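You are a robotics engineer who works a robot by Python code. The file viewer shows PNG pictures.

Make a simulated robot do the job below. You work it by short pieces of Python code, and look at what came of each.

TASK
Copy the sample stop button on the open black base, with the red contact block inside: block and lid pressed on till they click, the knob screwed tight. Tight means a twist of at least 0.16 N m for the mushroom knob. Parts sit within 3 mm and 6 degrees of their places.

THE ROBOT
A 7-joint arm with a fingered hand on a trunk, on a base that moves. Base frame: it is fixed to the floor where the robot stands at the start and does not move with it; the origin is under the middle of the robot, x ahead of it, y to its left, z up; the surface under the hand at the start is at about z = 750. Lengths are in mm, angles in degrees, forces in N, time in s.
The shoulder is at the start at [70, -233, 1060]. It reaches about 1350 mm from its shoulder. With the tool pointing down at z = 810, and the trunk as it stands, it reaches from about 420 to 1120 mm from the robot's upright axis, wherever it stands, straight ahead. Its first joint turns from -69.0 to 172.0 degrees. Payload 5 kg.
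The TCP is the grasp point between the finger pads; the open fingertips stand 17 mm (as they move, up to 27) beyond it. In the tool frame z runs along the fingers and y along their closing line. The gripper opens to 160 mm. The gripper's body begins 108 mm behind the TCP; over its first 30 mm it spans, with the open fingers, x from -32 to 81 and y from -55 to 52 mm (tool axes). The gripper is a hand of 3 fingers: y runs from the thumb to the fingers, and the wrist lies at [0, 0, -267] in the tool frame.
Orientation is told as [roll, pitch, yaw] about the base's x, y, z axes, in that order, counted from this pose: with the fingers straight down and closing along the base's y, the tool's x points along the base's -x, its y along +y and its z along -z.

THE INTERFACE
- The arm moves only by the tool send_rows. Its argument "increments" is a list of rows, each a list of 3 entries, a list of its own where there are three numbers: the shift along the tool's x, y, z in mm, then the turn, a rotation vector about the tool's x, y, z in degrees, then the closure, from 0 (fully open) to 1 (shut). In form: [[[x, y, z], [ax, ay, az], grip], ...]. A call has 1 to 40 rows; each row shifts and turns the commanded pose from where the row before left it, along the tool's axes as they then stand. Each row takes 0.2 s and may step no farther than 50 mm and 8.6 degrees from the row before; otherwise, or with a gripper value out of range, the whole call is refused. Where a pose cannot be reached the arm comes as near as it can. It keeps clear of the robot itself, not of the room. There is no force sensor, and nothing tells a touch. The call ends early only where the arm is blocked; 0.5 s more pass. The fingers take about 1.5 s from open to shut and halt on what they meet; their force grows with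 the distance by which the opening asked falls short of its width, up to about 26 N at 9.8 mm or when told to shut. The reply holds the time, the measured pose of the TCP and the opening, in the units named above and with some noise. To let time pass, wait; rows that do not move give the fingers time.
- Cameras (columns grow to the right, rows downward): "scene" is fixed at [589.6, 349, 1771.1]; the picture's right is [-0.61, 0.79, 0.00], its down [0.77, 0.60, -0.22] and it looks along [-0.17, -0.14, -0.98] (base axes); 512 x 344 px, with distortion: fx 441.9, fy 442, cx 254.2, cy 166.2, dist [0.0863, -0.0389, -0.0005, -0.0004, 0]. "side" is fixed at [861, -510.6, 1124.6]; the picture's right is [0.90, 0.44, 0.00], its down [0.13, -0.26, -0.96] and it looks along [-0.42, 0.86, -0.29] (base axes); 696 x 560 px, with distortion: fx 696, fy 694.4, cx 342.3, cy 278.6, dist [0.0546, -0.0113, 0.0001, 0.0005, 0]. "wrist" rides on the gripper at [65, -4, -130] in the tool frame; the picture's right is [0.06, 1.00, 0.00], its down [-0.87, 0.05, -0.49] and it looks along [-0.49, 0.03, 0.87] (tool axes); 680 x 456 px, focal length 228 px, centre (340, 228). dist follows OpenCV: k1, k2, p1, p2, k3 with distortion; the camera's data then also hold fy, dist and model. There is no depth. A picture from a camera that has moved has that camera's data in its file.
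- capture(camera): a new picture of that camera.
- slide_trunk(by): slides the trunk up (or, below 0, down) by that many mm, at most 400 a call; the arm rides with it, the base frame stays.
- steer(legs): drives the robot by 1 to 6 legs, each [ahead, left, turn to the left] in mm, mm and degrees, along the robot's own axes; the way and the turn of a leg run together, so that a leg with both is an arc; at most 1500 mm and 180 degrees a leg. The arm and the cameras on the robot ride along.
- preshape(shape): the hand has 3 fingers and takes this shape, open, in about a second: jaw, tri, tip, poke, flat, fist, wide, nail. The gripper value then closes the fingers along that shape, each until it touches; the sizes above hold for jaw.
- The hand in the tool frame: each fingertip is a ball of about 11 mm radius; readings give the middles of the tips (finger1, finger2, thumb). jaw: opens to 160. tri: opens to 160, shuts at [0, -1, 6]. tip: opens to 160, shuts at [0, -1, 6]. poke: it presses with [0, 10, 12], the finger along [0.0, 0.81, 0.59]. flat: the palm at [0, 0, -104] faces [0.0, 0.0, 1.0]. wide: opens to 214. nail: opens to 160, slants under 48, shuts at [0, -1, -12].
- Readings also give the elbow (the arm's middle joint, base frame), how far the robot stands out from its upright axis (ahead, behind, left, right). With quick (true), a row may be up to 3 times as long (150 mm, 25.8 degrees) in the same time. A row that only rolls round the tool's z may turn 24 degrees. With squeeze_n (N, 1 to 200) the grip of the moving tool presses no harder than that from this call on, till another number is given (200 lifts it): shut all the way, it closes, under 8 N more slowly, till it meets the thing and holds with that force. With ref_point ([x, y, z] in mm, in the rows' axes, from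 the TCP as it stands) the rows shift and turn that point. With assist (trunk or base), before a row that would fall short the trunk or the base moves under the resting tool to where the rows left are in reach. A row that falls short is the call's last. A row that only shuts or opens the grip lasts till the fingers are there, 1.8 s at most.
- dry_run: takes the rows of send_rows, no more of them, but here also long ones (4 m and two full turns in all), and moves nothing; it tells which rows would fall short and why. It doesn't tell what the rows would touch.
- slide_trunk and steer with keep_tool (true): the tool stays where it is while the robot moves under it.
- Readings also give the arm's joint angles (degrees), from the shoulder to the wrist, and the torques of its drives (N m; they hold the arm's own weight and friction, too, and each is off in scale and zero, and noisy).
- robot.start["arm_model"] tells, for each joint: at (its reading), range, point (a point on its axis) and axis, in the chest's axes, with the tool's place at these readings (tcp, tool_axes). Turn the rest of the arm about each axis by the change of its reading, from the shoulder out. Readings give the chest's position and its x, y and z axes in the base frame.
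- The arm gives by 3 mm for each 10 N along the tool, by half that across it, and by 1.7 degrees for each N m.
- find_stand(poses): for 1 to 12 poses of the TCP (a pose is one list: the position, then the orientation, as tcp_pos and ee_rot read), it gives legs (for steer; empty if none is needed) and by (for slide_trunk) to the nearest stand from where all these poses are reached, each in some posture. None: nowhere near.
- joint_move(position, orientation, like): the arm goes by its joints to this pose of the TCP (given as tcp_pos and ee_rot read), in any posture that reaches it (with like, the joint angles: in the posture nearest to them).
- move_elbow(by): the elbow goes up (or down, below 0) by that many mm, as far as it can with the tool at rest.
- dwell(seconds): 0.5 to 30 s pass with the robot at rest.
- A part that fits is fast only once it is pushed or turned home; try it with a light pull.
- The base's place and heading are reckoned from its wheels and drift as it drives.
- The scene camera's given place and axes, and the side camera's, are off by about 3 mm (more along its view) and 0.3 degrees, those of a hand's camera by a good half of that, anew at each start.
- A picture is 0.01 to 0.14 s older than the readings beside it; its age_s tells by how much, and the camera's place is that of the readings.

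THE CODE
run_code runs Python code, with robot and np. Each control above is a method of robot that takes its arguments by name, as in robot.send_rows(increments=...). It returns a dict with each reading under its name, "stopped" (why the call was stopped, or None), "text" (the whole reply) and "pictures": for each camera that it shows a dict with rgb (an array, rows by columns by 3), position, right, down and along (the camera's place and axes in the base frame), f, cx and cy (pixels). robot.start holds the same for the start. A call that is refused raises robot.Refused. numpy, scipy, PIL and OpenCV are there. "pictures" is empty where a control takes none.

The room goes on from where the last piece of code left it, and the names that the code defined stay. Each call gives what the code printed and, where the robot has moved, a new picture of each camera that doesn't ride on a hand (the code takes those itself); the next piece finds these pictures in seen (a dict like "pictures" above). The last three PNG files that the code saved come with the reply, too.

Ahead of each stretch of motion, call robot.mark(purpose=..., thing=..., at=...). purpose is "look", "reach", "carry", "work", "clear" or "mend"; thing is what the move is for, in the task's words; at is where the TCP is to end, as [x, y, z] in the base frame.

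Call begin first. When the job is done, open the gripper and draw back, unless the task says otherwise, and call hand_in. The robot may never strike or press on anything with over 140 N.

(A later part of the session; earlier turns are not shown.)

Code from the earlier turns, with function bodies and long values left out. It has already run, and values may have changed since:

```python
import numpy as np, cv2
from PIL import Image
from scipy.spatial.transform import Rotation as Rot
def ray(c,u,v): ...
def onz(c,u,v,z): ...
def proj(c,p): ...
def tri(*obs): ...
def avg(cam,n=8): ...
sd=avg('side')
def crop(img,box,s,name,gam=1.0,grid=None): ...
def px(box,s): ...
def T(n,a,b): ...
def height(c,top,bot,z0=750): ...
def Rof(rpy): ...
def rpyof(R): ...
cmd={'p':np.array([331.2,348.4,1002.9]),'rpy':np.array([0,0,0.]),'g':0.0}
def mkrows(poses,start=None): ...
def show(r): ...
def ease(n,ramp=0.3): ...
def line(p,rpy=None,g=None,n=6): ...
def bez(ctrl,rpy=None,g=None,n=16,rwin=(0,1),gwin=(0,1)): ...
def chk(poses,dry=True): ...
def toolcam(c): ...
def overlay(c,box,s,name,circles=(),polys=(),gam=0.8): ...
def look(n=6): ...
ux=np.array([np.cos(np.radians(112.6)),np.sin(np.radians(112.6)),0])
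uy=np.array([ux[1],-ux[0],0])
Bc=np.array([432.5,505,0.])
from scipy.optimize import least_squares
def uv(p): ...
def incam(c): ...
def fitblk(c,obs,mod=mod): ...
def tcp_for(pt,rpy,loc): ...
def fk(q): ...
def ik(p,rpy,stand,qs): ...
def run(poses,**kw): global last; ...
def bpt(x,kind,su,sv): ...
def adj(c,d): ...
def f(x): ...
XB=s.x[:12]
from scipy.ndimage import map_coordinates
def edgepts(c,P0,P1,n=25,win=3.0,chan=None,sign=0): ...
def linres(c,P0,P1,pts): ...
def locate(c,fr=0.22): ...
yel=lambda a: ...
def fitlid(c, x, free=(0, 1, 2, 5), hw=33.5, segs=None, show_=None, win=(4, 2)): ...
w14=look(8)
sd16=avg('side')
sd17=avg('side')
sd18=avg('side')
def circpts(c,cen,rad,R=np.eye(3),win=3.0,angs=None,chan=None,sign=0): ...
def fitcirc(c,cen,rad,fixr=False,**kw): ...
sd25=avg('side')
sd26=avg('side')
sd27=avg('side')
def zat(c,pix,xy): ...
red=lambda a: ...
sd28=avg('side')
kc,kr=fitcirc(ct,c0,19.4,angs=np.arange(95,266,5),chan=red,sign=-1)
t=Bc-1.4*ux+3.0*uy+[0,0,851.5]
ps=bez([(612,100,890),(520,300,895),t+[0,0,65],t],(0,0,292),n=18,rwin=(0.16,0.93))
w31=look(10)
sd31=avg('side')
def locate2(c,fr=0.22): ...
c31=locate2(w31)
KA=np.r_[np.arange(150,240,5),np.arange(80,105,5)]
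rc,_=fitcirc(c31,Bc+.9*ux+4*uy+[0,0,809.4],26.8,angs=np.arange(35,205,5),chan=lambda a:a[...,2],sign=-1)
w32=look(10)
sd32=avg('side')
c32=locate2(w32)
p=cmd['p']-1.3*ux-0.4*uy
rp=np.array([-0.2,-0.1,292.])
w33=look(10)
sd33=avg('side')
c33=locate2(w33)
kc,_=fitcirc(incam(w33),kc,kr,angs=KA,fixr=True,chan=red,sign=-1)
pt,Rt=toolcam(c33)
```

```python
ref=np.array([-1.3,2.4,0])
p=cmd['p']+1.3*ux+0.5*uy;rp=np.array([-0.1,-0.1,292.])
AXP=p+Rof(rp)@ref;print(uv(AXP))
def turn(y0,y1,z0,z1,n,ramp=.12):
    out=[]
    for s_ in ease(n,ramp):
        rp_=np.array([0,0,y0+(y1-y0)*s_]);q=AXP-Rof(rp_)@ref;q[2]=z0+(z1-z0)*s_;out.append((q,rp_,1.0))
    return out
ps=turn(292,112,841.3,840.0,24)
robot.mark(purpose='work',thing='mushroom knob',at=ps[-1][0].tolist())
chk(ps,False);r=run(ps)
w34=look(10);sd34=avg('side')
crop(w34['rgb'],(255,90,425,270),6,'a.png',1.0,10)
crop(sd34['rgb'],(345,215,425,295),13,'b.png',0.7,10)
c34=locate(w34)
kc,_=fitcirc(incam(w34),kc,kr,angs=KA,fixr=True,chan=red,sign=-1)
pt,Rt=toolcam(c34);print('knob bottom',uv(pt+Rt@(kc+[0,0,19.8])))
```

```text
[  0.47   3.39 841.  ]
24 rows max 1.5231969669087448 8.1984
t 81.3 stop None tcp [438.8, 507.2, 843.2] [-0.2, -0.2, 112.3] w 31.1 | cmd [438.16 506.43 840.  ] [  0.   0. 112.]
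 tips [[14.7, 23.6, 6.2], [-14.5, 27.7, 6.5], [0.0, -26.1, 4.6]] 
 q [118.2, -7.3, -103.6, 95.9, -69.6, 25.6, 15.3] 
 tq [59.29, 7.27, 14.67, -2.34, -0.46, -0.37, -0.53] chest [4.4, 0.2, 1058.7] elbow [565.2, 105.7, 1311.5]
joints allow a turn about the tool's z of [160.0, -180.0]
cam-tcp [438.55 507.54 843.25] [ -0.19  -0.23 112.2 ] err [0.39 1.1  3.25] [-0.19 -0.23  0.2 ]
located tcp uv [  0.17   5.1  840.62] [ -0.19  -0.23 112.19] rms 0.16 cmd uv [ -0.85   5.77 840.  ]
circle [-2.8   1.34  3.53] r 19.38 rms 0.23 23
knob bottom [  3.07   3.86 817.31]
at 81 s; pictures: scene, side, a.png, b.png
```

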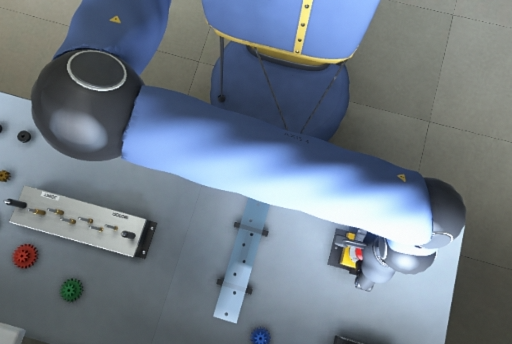

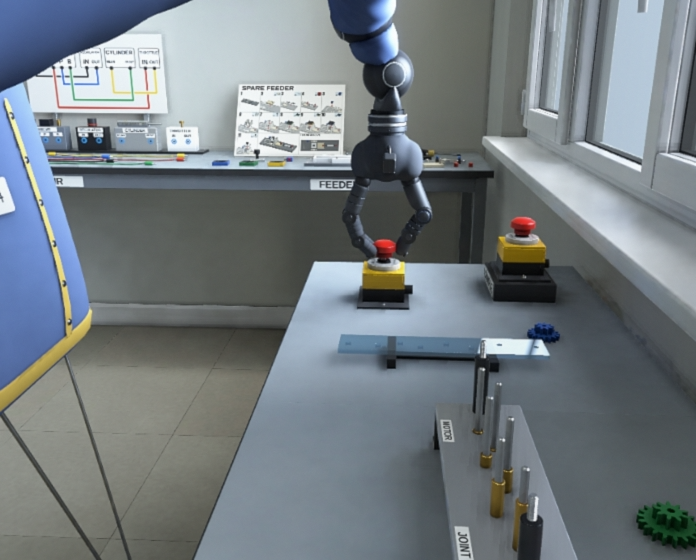

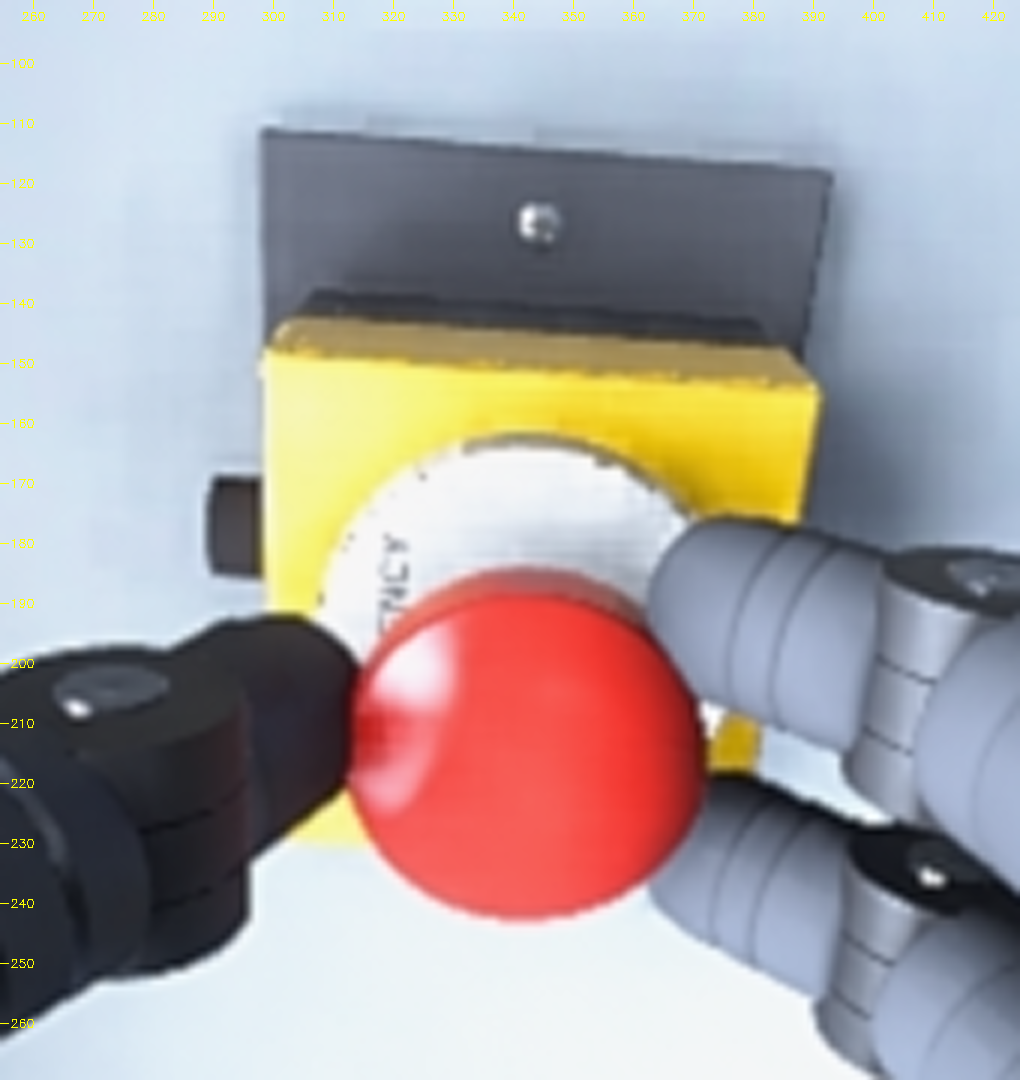

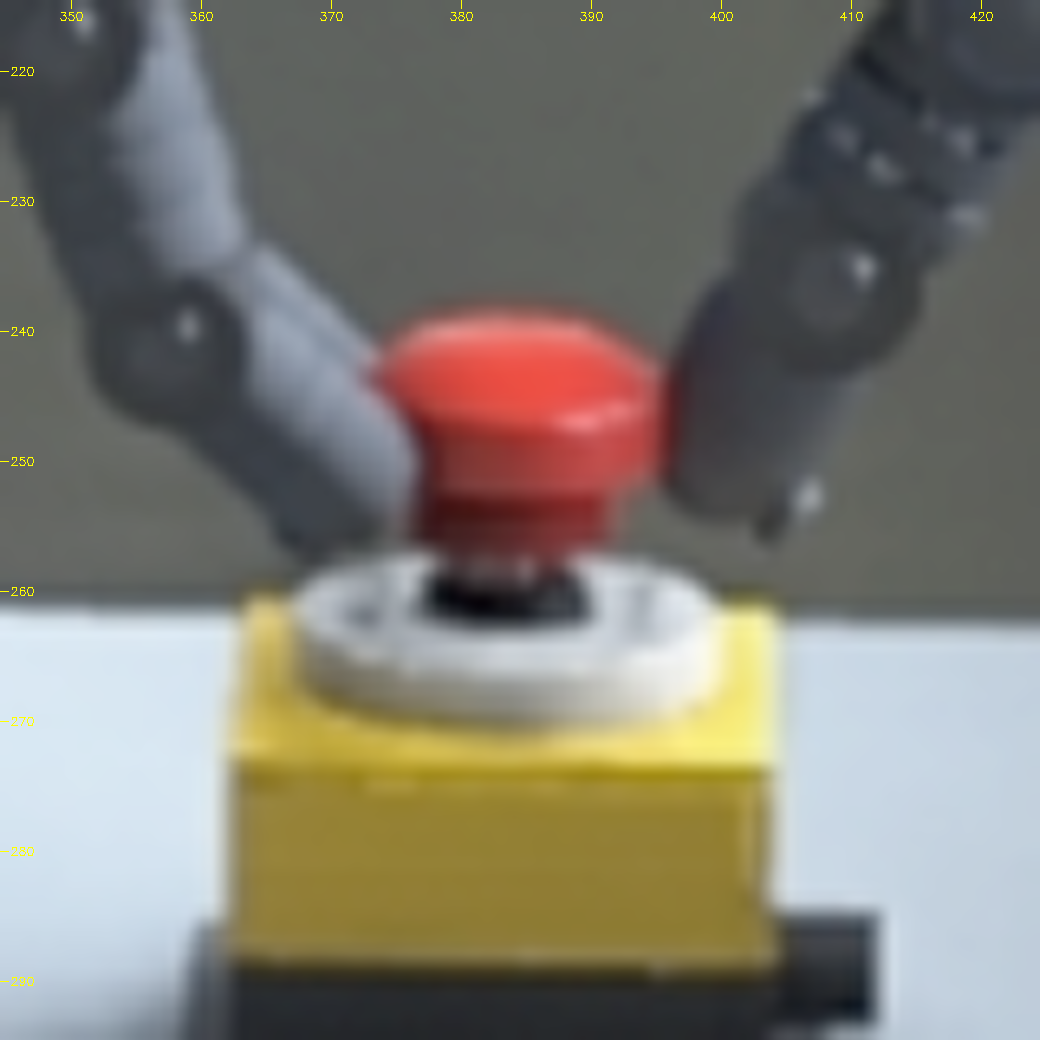

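```python
def domez(c,verbose=True):
    a=c['rgb'].astype(float);g=a.mean(2);out=[]
    for ch in (a[...,0],g):
        pr=ch[228:262,381:388].mean(1);t=np.arange(0,33,.02);f_=map_coordinates(pr,[t],order=3)
        gr=np.gradient(f_);i=np.argmax(gr[:int(19/.02)]);out.append(228+t[i])
    pr=a[236:262,381:388,0].mean(1);t=np.arange(0,25,.02);gr=np.gradient(map_coordinates(pr,[t],order=3))
    from scipy.signal import find_peaks
    pk,_=find_peaks(-gr,height=0.12)
    print('top',np.round(out,2),'dark steps',(236+t[pk]).round(2))
for c in(sd31,sd32,sd33,sd34):domez(c)
ims=[crop(c['rgb'],(364,230,404,275),10,None,0.7) for c in(sd32,sd33,sd34)]+[crop(sd['rgb'],(502,204,542,249),10,None,0.7)]
Image.fromarray(np.hstack(ims)).save('a.png')
crop(w14['rgb'],(315,198,365,250),18,'b.png',0.6,10)
```

```text
top [235.32 235.32] dark steps [237.78 243.48 249.2  255.46 258.82]
top [238.46 238.44] dark steps [246.66 252.46 258.54 260.2 ]
top [238.46 238.44] dark steps [246.66 252.48 258.56 260.16]
top [239.2  239.18] dark steps [247.3  252.62 258.98]
at 81 s; pictures: a.png, b.png
```

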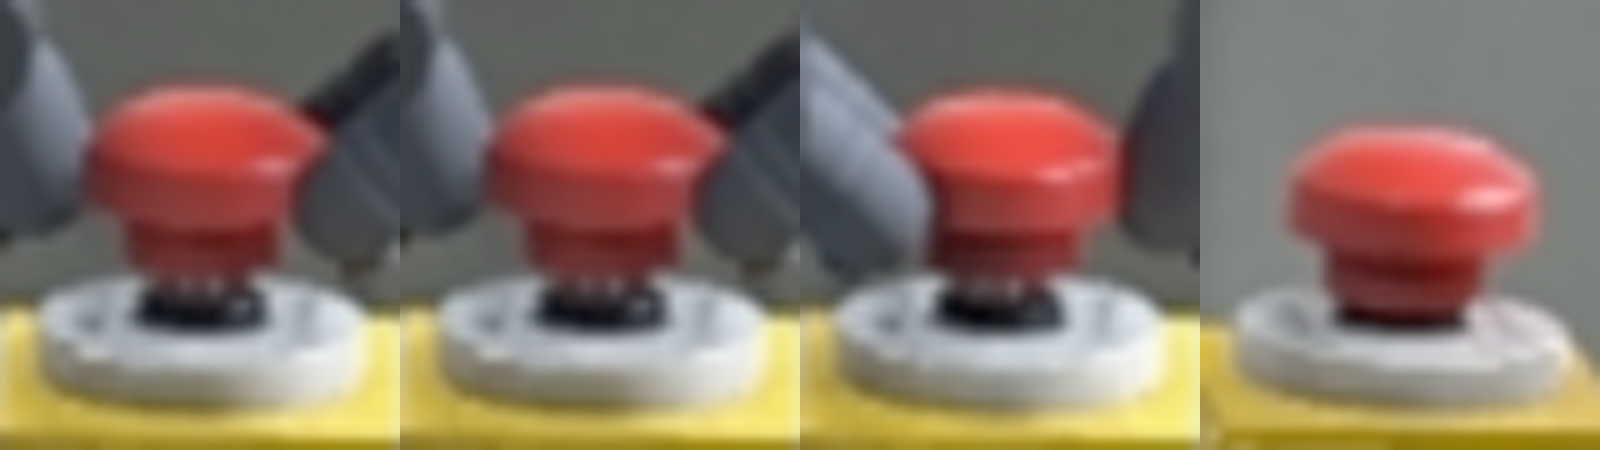

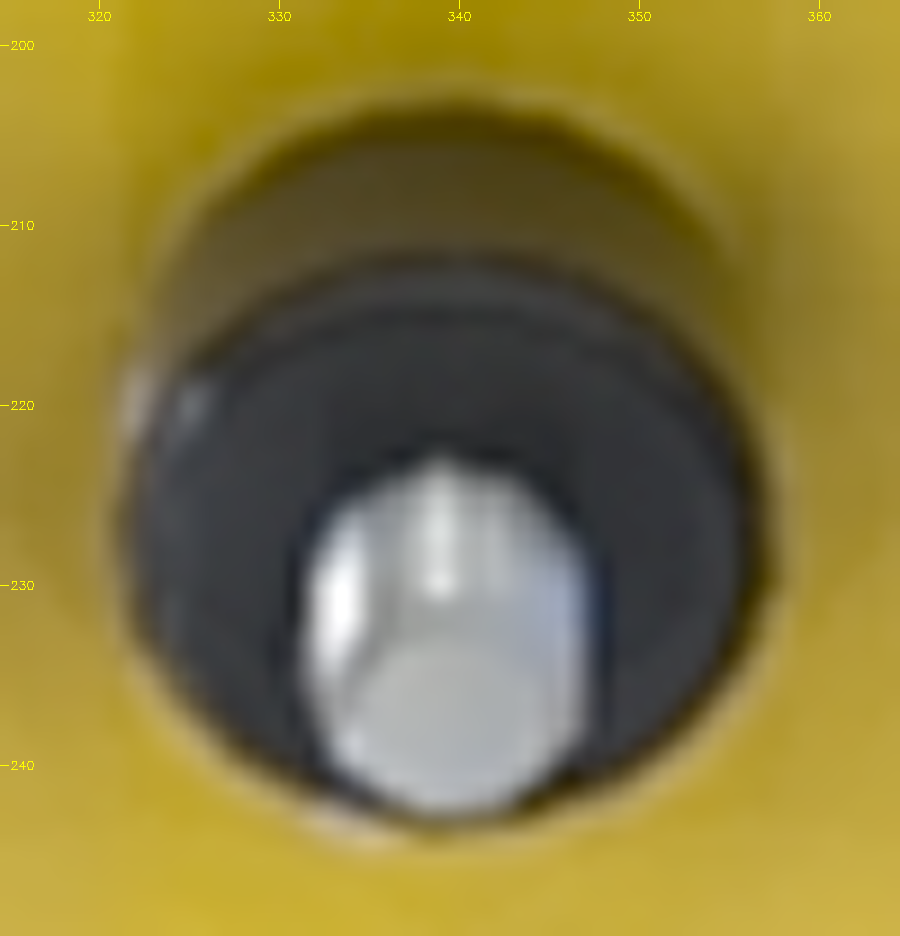

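```python
ref=np.array([-2.2,2.5,0])
ps=turn(112,-34,840.2,839.3,20)
robot.mark(purpose='work',thing='mushroom knob',at=ps[-1][0].tolist())
chk(ps,False);r=run(ps)
w35=look(10);sd35=avg('side');domez(sd35)
crop(w35['rgb'],(255,90,425,270),6,'a.png',1.0,10)
crop(sd35['rgb'],(345,215,425,295),13,'b.png',0.7,10)
```

```text
20 rows max 1.0266240792032886 7.9756
t 85.7 stop None tcp [433.4, 505.4, 841.5] [0.3, -0.1, -34.0] w 30.8 | cmd [432.22 505.9  839.3 ] [  0.   0. -34.]
 tips [[14.7, 23.6, 6.2], [-14.5, 27.7, 6.5], [0.0, -26.1, 4.6]] 
 q [116.4, -7.2, -101.5, 96.0, -72.2, 24.0, 161.3] 
 tq [60.37, 7.4, 14.57, -2.11, -0.75, -0.33, -0.46] chest [4.2, 0.8, 1059.7] elbow [570.4, 105.8, 1297.7]
joints allow a turn about the tool's z of [10.0, -200.0]
cam-tcp [432.98 506.01 840.62] [  0.28  -0.   -33.85] err [0.75 0.11 1.32] [ 0.28 -0.    0.15]
top [239.42 239.4 ] dark steps [247.54 253.24 258.9 ]
at 86 s; pictures: scene, side, a.png, b.png
```

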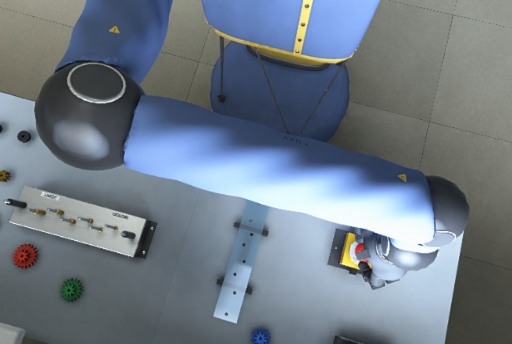

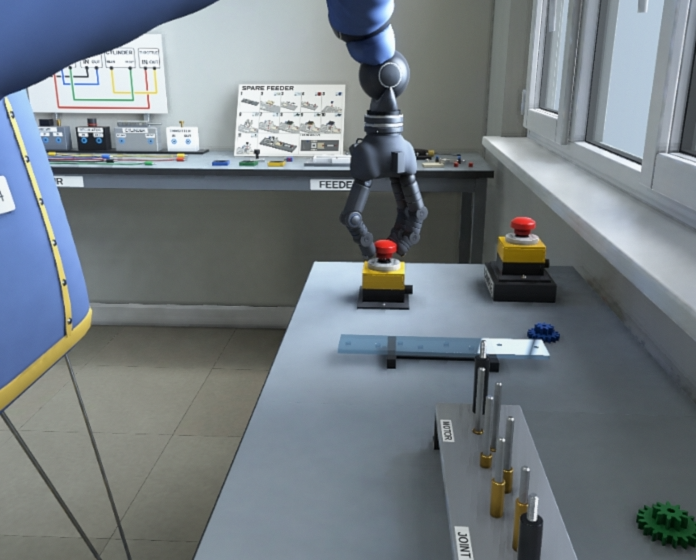

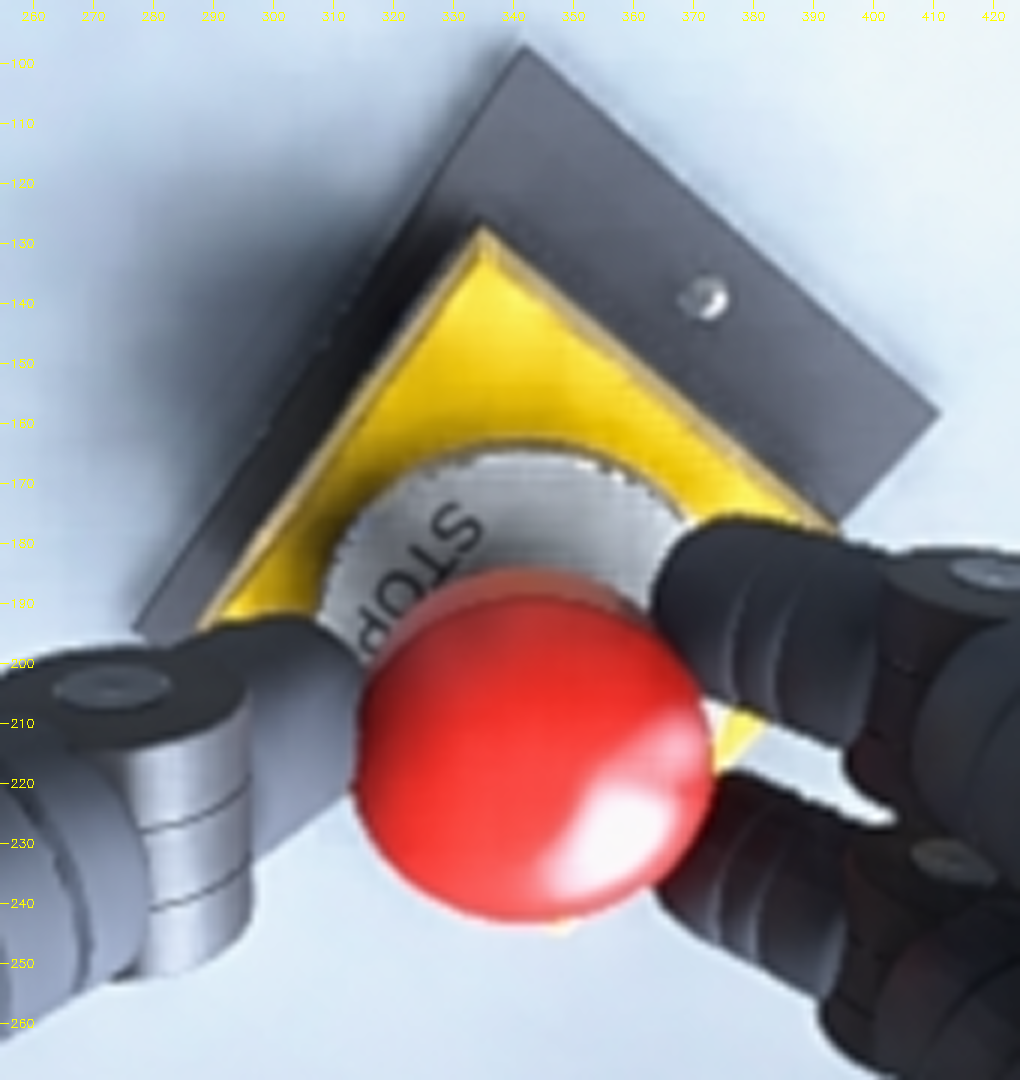

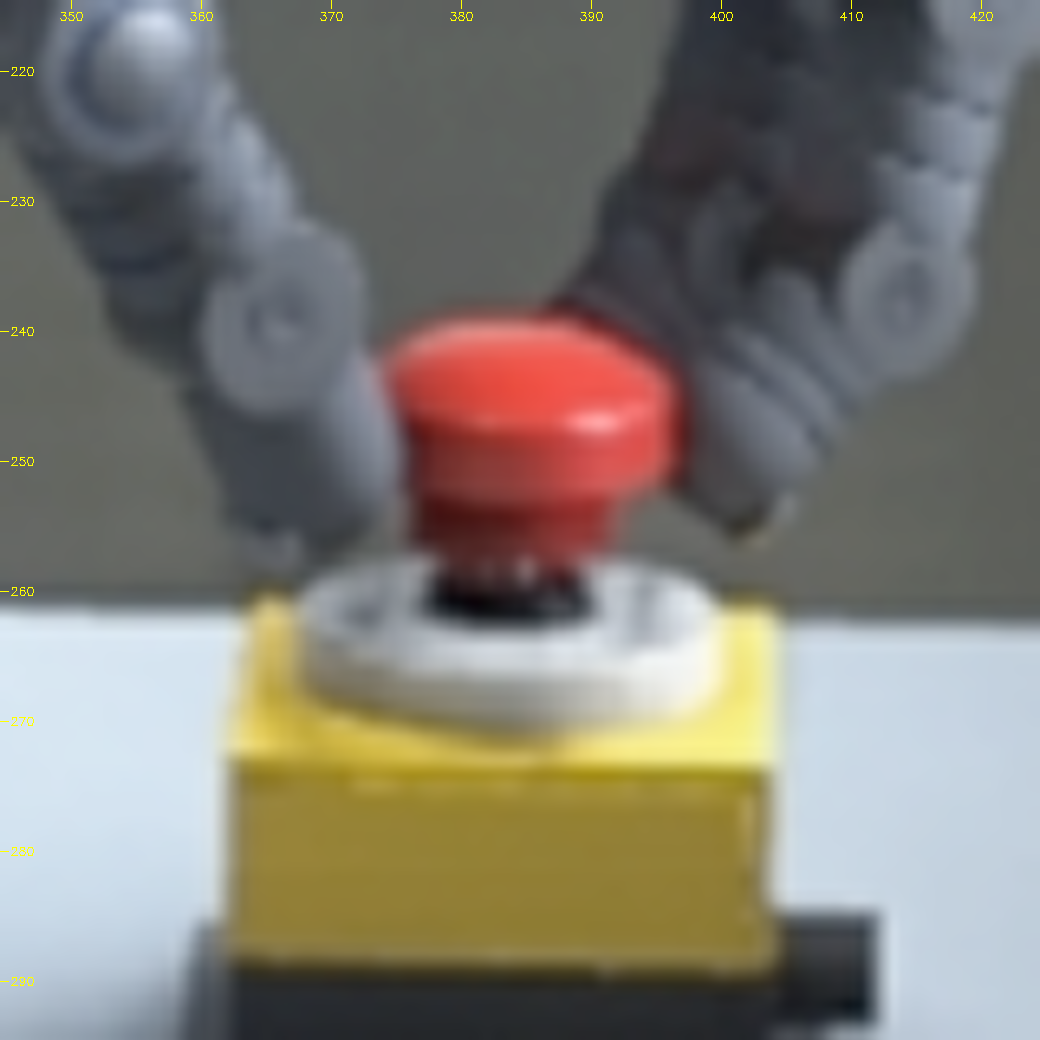

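```python
locate2(w35)
p=cmd['p'].copy();rp=cmd['rpy'].copy()
robot.mark(purpose='work',thing='mushroom knob',at=[p[0],p[1],844.5])
r=run([(np.array([p[0],p[1],z]),rp,1) for z in(842,844.5)])
w36=look(10);sd36=avg('side');domez(sd36);locate2(w36)
crop(sd36['rgb'],(345,215,425,295),13,'b.png',0.7,10)
```

```text
located tcp uv [  1.06   2.14 839.75] [  0.28  -0.   -33.95] rms 0.27 cmd uv [  0.94   0.09 839.3 ]
t 86.5 stop None tcp [432.6, 505.9, 844.3] [0.3, -0.1, -34.0] w 30.1 | cmd [432.22 505.9  844.5 ] [  0.   0. -34.]
 tips [[15.5, 24.9, 6.2], [-14.5, 27.7, 6.5], [0.0, -26.1, 4.6]] 
 q [116.6, -7.1, -101.3, 96.0, -72.4, 24.2, 161.3] 
 tq [67.59, 8.25, 18.62, -3.42, -0.87, -0.19, -0.42] chest [4.5, 1.2, 1059.6] elbow [573.2, 105.5, 1302.2]
joints allow a turn about the tool's z of [10.0, -200.0]
cam-tcp [430.63 505.92 843.9 ] [  0.33   0.02 -33.97] err [-1.59  0.02 -0.6 ] [0.33 0.02 0.03]
top [238.22 238.2 ] dark steps [246.36 251.62 257.54]
located tcp uv [  0.59   2.08 842.47] [  0.33   0.02 -34.12] rms 0.11 cmd uv [  0.94   0.09 844.5 ]
at 86 s; pictures: scene, side, b.png
```

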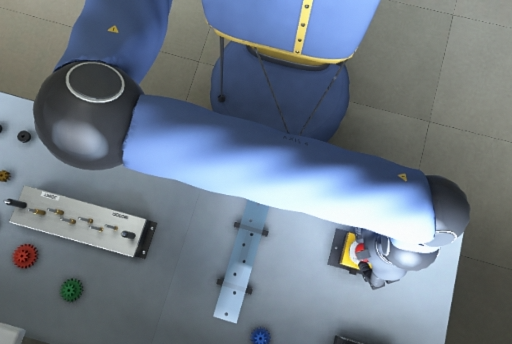

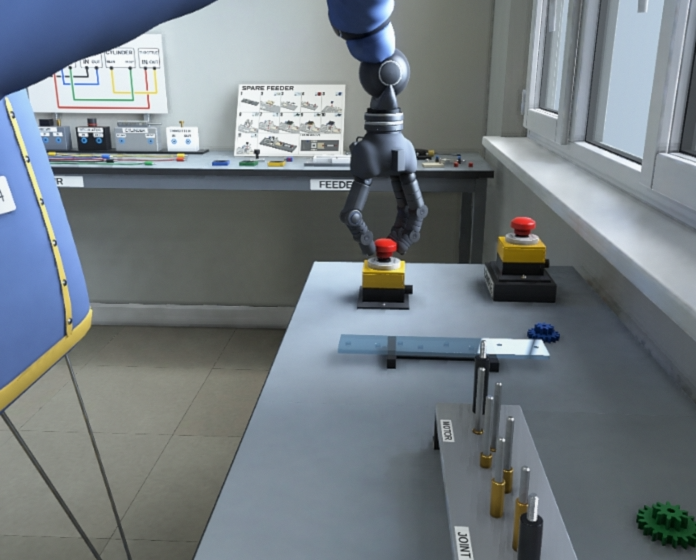

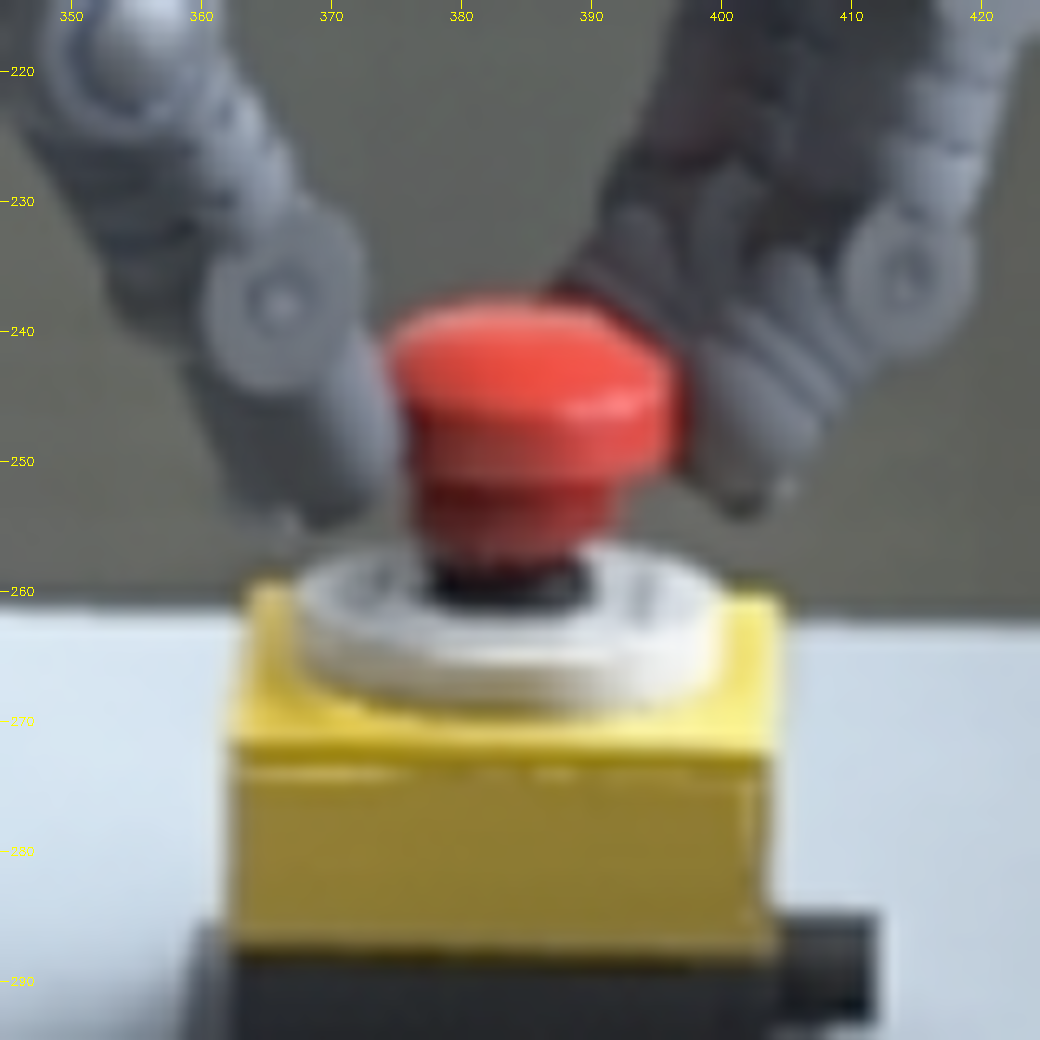

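```python
def edge1(pr,x0,sign):
    t=np.arange(0,len(pr)-1,.02);gr=np.gradient(map_coordinates(pr,[t],order=3));return round(x0+t[np.argmax(sign*gr)],2)
def lidpos(c):
    a=c['rgb'].astype(float);R_=a[...,0]
    return dict(botL=edge1(R_[283:294,366:372].mean(1),283,-1),botR=edge1(R_[283:294,395:401].mean(1),283,-1),
      topL=edge1(R_[270:278,365:370].mean(1),270,-1),topR=edge1(R_[270:278,397:402].mean(1),270,-1),
      left=edge1(a[276:283,357:368,2].mean(0),357,-1),right=edge1(a[276:283,399:410,2].mean(0),399,1))
for n,c in dict(s16=sd16,s17=sd17,s18=sd18,s25=sd25,s26=sd26,s27=sd27,s28=sd28,s31=sd31,s32=sd32,s33=sd33,s34=sd34,s35=sd35,s36=sd36).items():print(n,{k:float(v) for k,v in lidpos(c).items()})
ims=[crop(c['rgb'],(355,252,415,305),8,None,0.6) for c in(sd18,sd31,sd33,sd34,sd35,sd36)]
Image.fromarray(np.vstack([np.hstack(ims[:3]),np.hstack(ims[3:])])).save('a.png')
crop(w36['rgb'],(255,90,425,270),6,'b.png',0.7,10)
```

```text
s16 {'botL': 287.64, 'botR': 288.48, 'topL': 272.18, 'topR': 272.56, 'left': 362.5, 'right': 404.08}
s17 {'botL': 288.44, 'botR': 288.86, 'topL': 272.62, 'topR': 273.44, 'left': 362.62, 'right': 403.82}
s18 {'botL': 288.46, 'botR': 288.78, 'topL': 272.6, 'topR': 273.44, 'left': 362.5, 'right': 404.0}
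s25 {'botL': 288.46, 'botR': 288.78, 'topL': 272.74, 'topR': 273.44, 'left': 362.24, 'right': 404.2}
s26 {'botL': 288.46, 'botR': 288.84, 'topL': 273.06, 'topR': 273.48, 'left': 362.24, 'right': 404.22}
s27 {'botL': 288.44, 'botR': 288.78, 'topL': 272.68, 'topR': 273.48, 'left': 362.24, 'right': 404.2}
s28 {'botL': 292.28, 'botR': 292.3, 'topL': 274.86, 'topR': 271.22, 'left': 357.68, 'right': 408.4}
s31 {'botL': 288.44, 'botR': 288.78, 'topL': 272.72, 'topR': 273.44, 'left': 362.24, 'right': 404.2}
s32 {'botL': 288.44, 'botR': 288.84, 'topL': 272.72, 'topR': 273.42, 'left': 362.24, 'right': 404.2}
s33 {'botL': 288.46, 'botR': 288.84, 'topL': 272.76, 'topR': 273.42, 'left': 362.24, 'right': 404.2}
s34 {'botL': 288.46, 'botR': 288.92, 'topL': 273.26, 'topR': 273.44, 'left': 361.78, 'right': 403.92}
s35 {'botL': 288.48, 'botR': 288.94, 'topL': 272.92, 'topR': 273.44, 'left': 361.76, 'right': 403.84}
s36 {'botL': 287.2, 'botR': 287.76, 'topL': 271.66, 'topR': 272.3, 'left': 361.78, 'right': 403.84}
at 86 s; pictures: a.png, b.png
```

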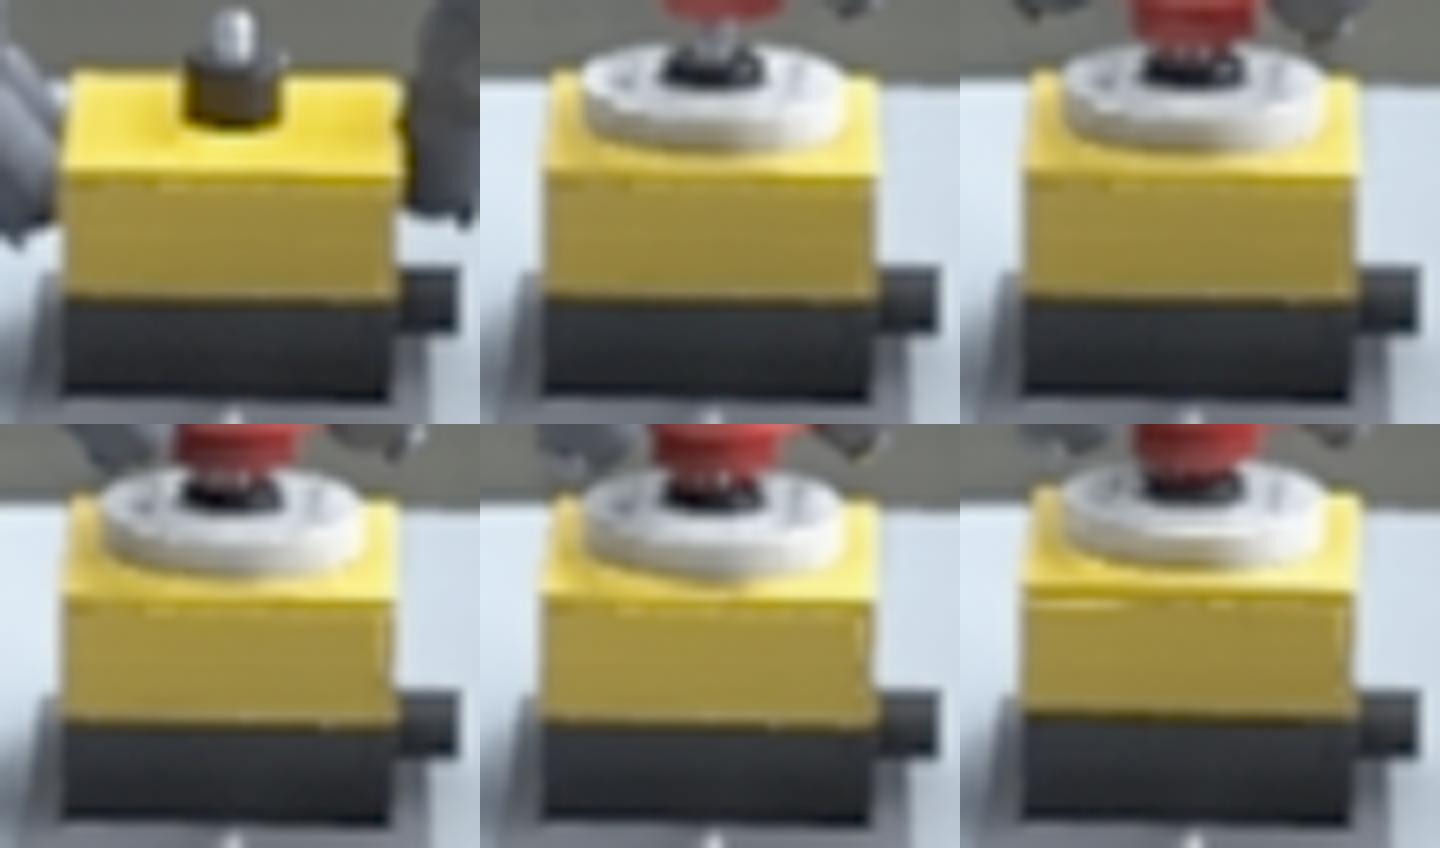

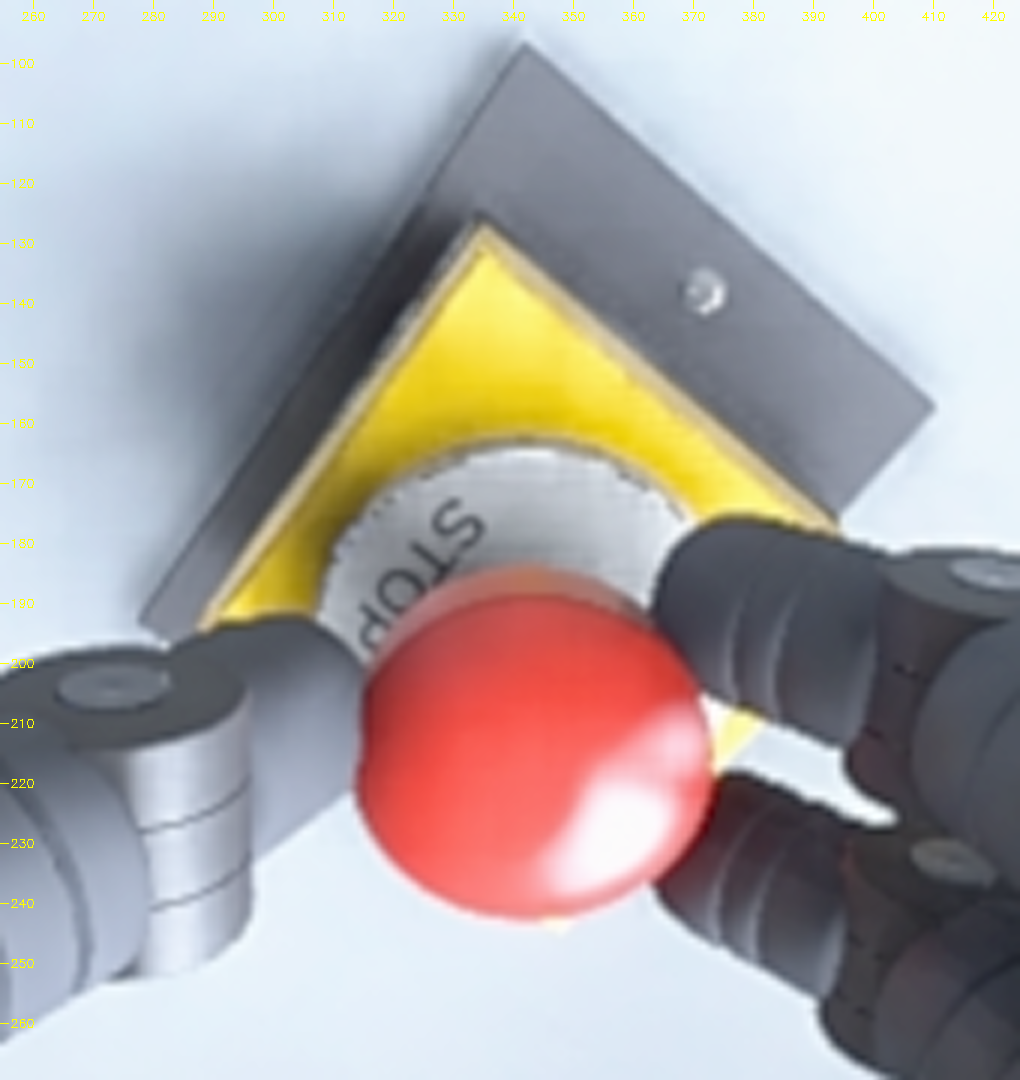

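```python
p=cmd['p'].copy();rp=np.array([0,0,-33.2])
robot.mark(purpose='mend',thing='yellow lid',at=[p[0],p[1],854])
r=run([(np.array([p[0],p[1],z]),rp,1) for z in(846.5,850,854)],squeeze_n=26)
w37=look(10);sd37=avg('side');c37=locate2(w37)
def lidfit_any(c,yaw_tool,z,segs,show_=None):
    return fitlid(incam(c),[-0.5,1.8,z,0,0,yaw_tool],segs=segs,win=(4,2),show_=show_)
crop(sd37['rgb'],(345,215,425,305),12,'b.png',0.6,10)
crop(w37['rgb'],(255,90,425,270),6,'a.png',0.7,10)
```

```text
t 87.5 stop None tcp [433.3, 506.8, 854.4] [0.2, 0.1, -33.4] w 30.2 | cmd [432.22 505.9  854.  ] [  0.    0.  -33.2]
 tips [[15.0, 23.9, 6.4], [-14.5, 27.7, 6.5], [-0.8, -25.4, 3.6]] 
 q [117.1, -7.0, -100.9, 95.8, -72.8, 24.9, 160.5] 
 tq [67.73, 9.15, 19.39, -3.5, -0.79, -0.21, -0.42] chest [4.5, 1.2, 1059.7] elbow [569.7, 103.0, 1305.6]
joints allow a turn about the tool's z of [10.0, -200.0]
cam-tcp [431.65 507.14 853.83] [  0.34   0.09 -33.53] err [-0.57  1.24 -0.17] [ 0.34  0.09 -0.33]
located tcp uv [  0.87   2.51 851.65] [  0.34   0.09 -33.6 ] rms 0.1 cmd uv [  0.94   0.09 854.  ]
at 87 s; pictures: scene, side, b.png, a.png
```

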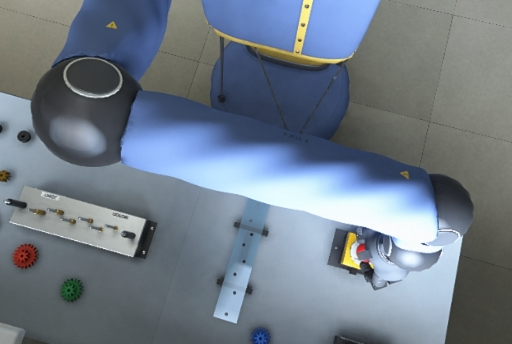

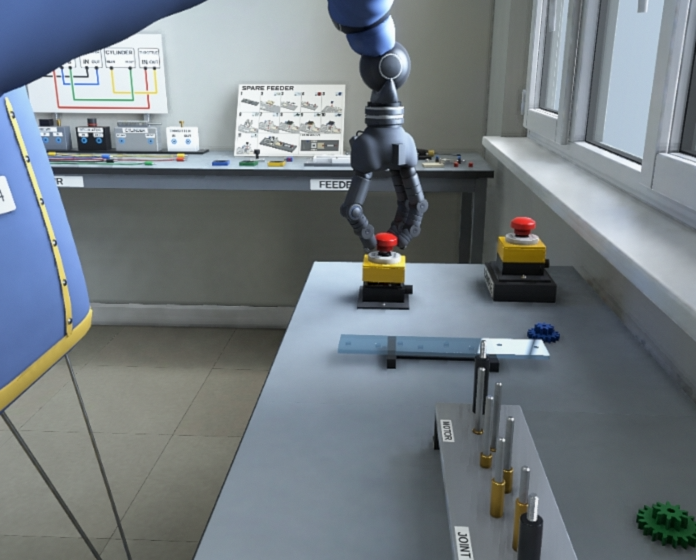

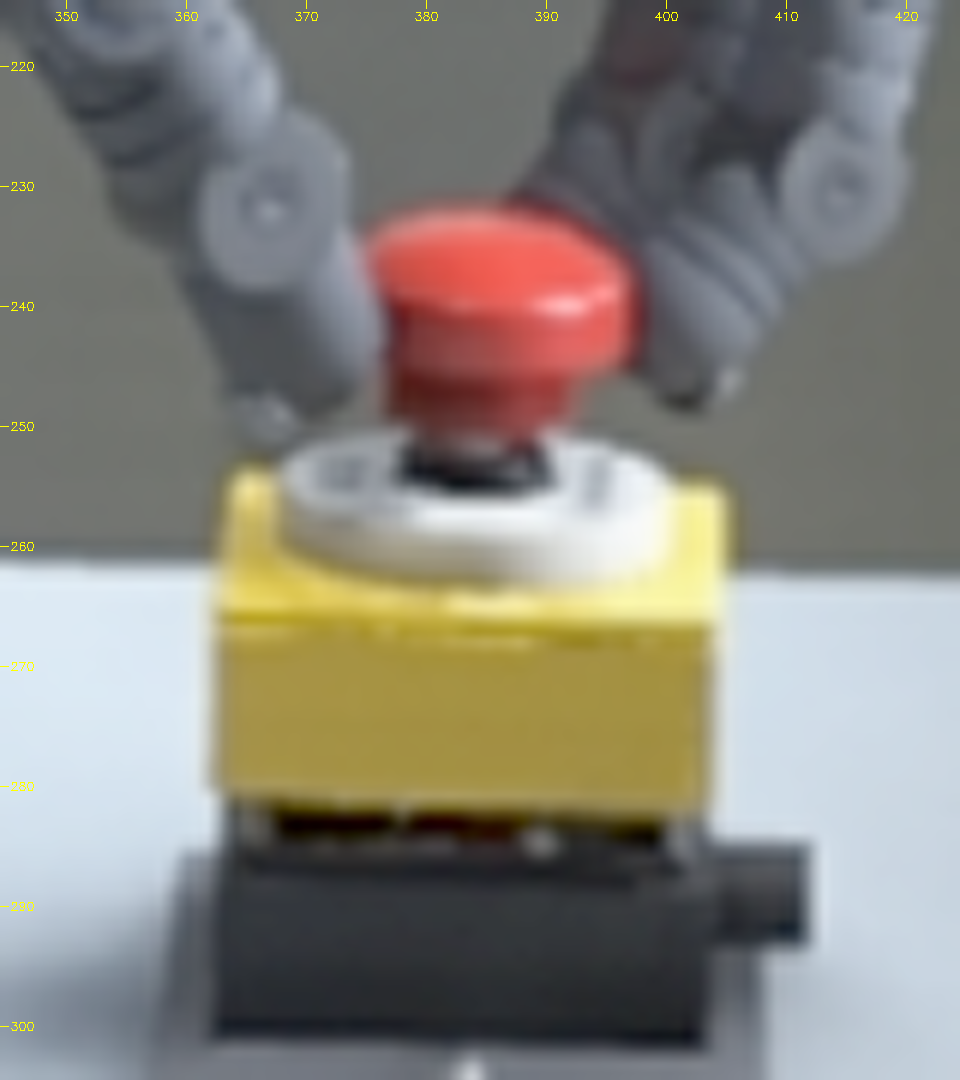

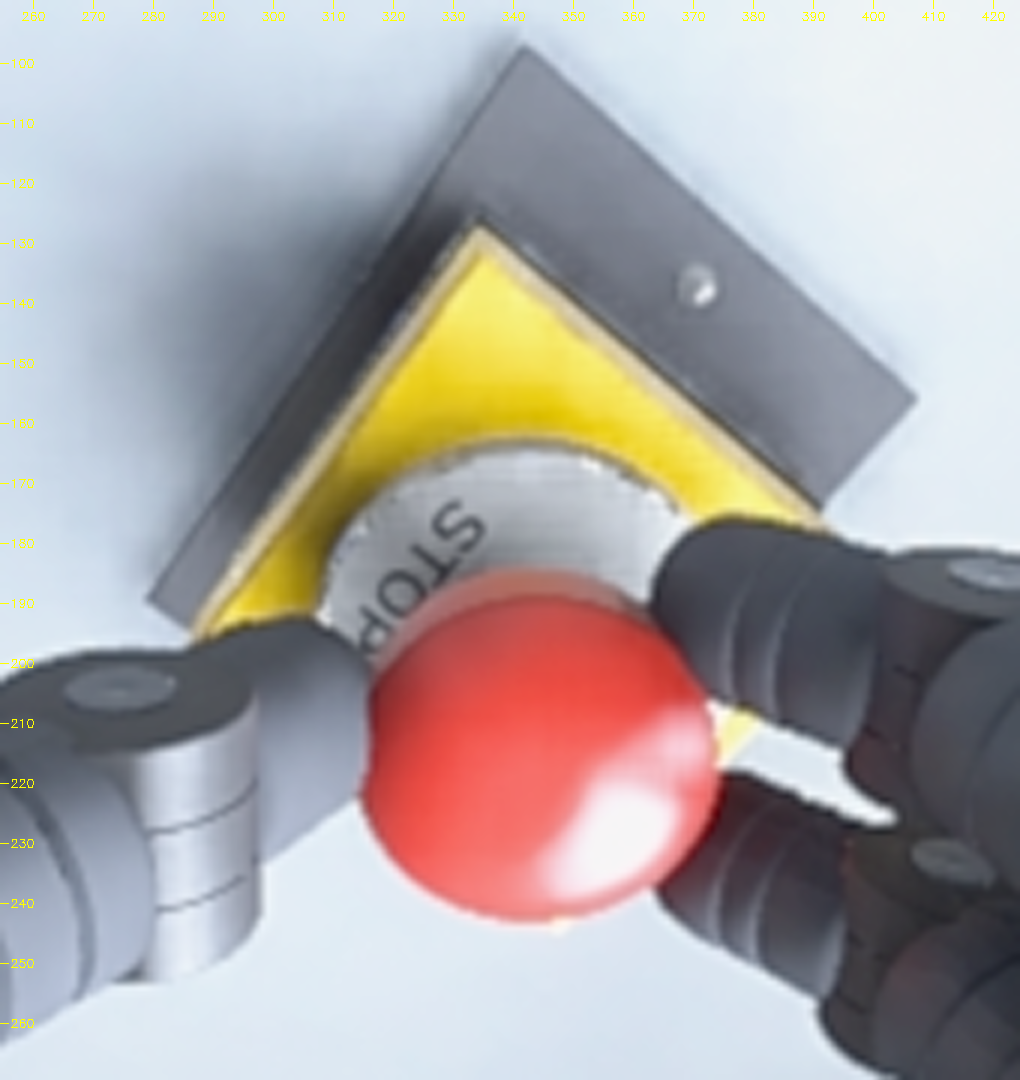

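```python
def lidworld(cw,cs,z0):
    a=np.radians(112.12);e1=np.array([np.cos(a),np.sin(a),0]);e2=np.array([e1[1],-e1[0],0]);c0=Bc+.93*ux+3.93*uy
    def P_(x,su,sv,h): return c0+x[0]*e1+x[1]*e2+[0,0,x[2]]+Rot.from_rotvec(x[3]*e1+x[4]*e2+[0,0,x[5]],degrees=True).apply(33.6*(su*e1+sv*e2)+[0,0,h])
    def mid(A_,B_,a,b): return A_+a*(B_-A_),A_+b*(B_-A_)
    def segs(x):
        return [(cw,*mid(P_(x,1,-1,0),P_(x,1,1,0),.05,.8),-1),(cw,*mid(P_(x,1,-1,0),P_(x,-1,-1,0),.05,.8),1)]
    x=np.array([0,0,z0,0,0,0.])
    out=[]
    for c,A_,B_,sg in segs(x):
        E_=edgepts(c,A_,B_,win=2.5,chan=yel);r_=linres(c,A_,B_,E_);out.append(np.polyfit(np.linspace(0,1,len(r_)),r_,1))
    print('edge residual px (slope, start)',np.round(out,2))
    return P_,x
P_,x=lidworld(c37,None,775.2+11.9)
overlay(c37,(275,110,405,205),9,'a.png',polys=[np.array([P_(x,a,b,h) for a,b in((1,1),(1,-1),(-1,-1),(-1,1))]) for h in(0,26.2)],gam=.7)
c35=locate2(w35);P_,x=lidworld(c35,None,775.2)
overlay(c35,(275,110,405,205),9,'b.png',polys=[np.array([P_(x,a,b,h) for a,b in((1,1),(1,-1),(-1,-1),(-1,1))]) for h in(0,26.2)],gam=.7)
a=sd37['rgb'].astype(float);R_=a[...,0]
print(edge1(R_[277:285,366:372].mean(1),277,-1),edge1(R_[277:285,395:401].mean(1),277,-1),edge1(a[270:277,357:368,2].mean(0),357,-1),edge1(a[270:277,399:410,2].mean(0),399,1))
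```

```text
edge residual px (slope, start) [[ 0.38 -0.5 ]
 [ 0.18 -0.24]]
located tcp uv [  1.06   2.14 839.75] [  0.28  -0.   -33.95] rms 0.27 cmd uv [  0.94   0.09 854.  ]
edge residual px (slope, start) [[ 0.98 -0.99]
 [ 1.37 -0.68]]
281.14 282.52 362.16 404.22
at 87 s; pictures: a.png, b.png
```

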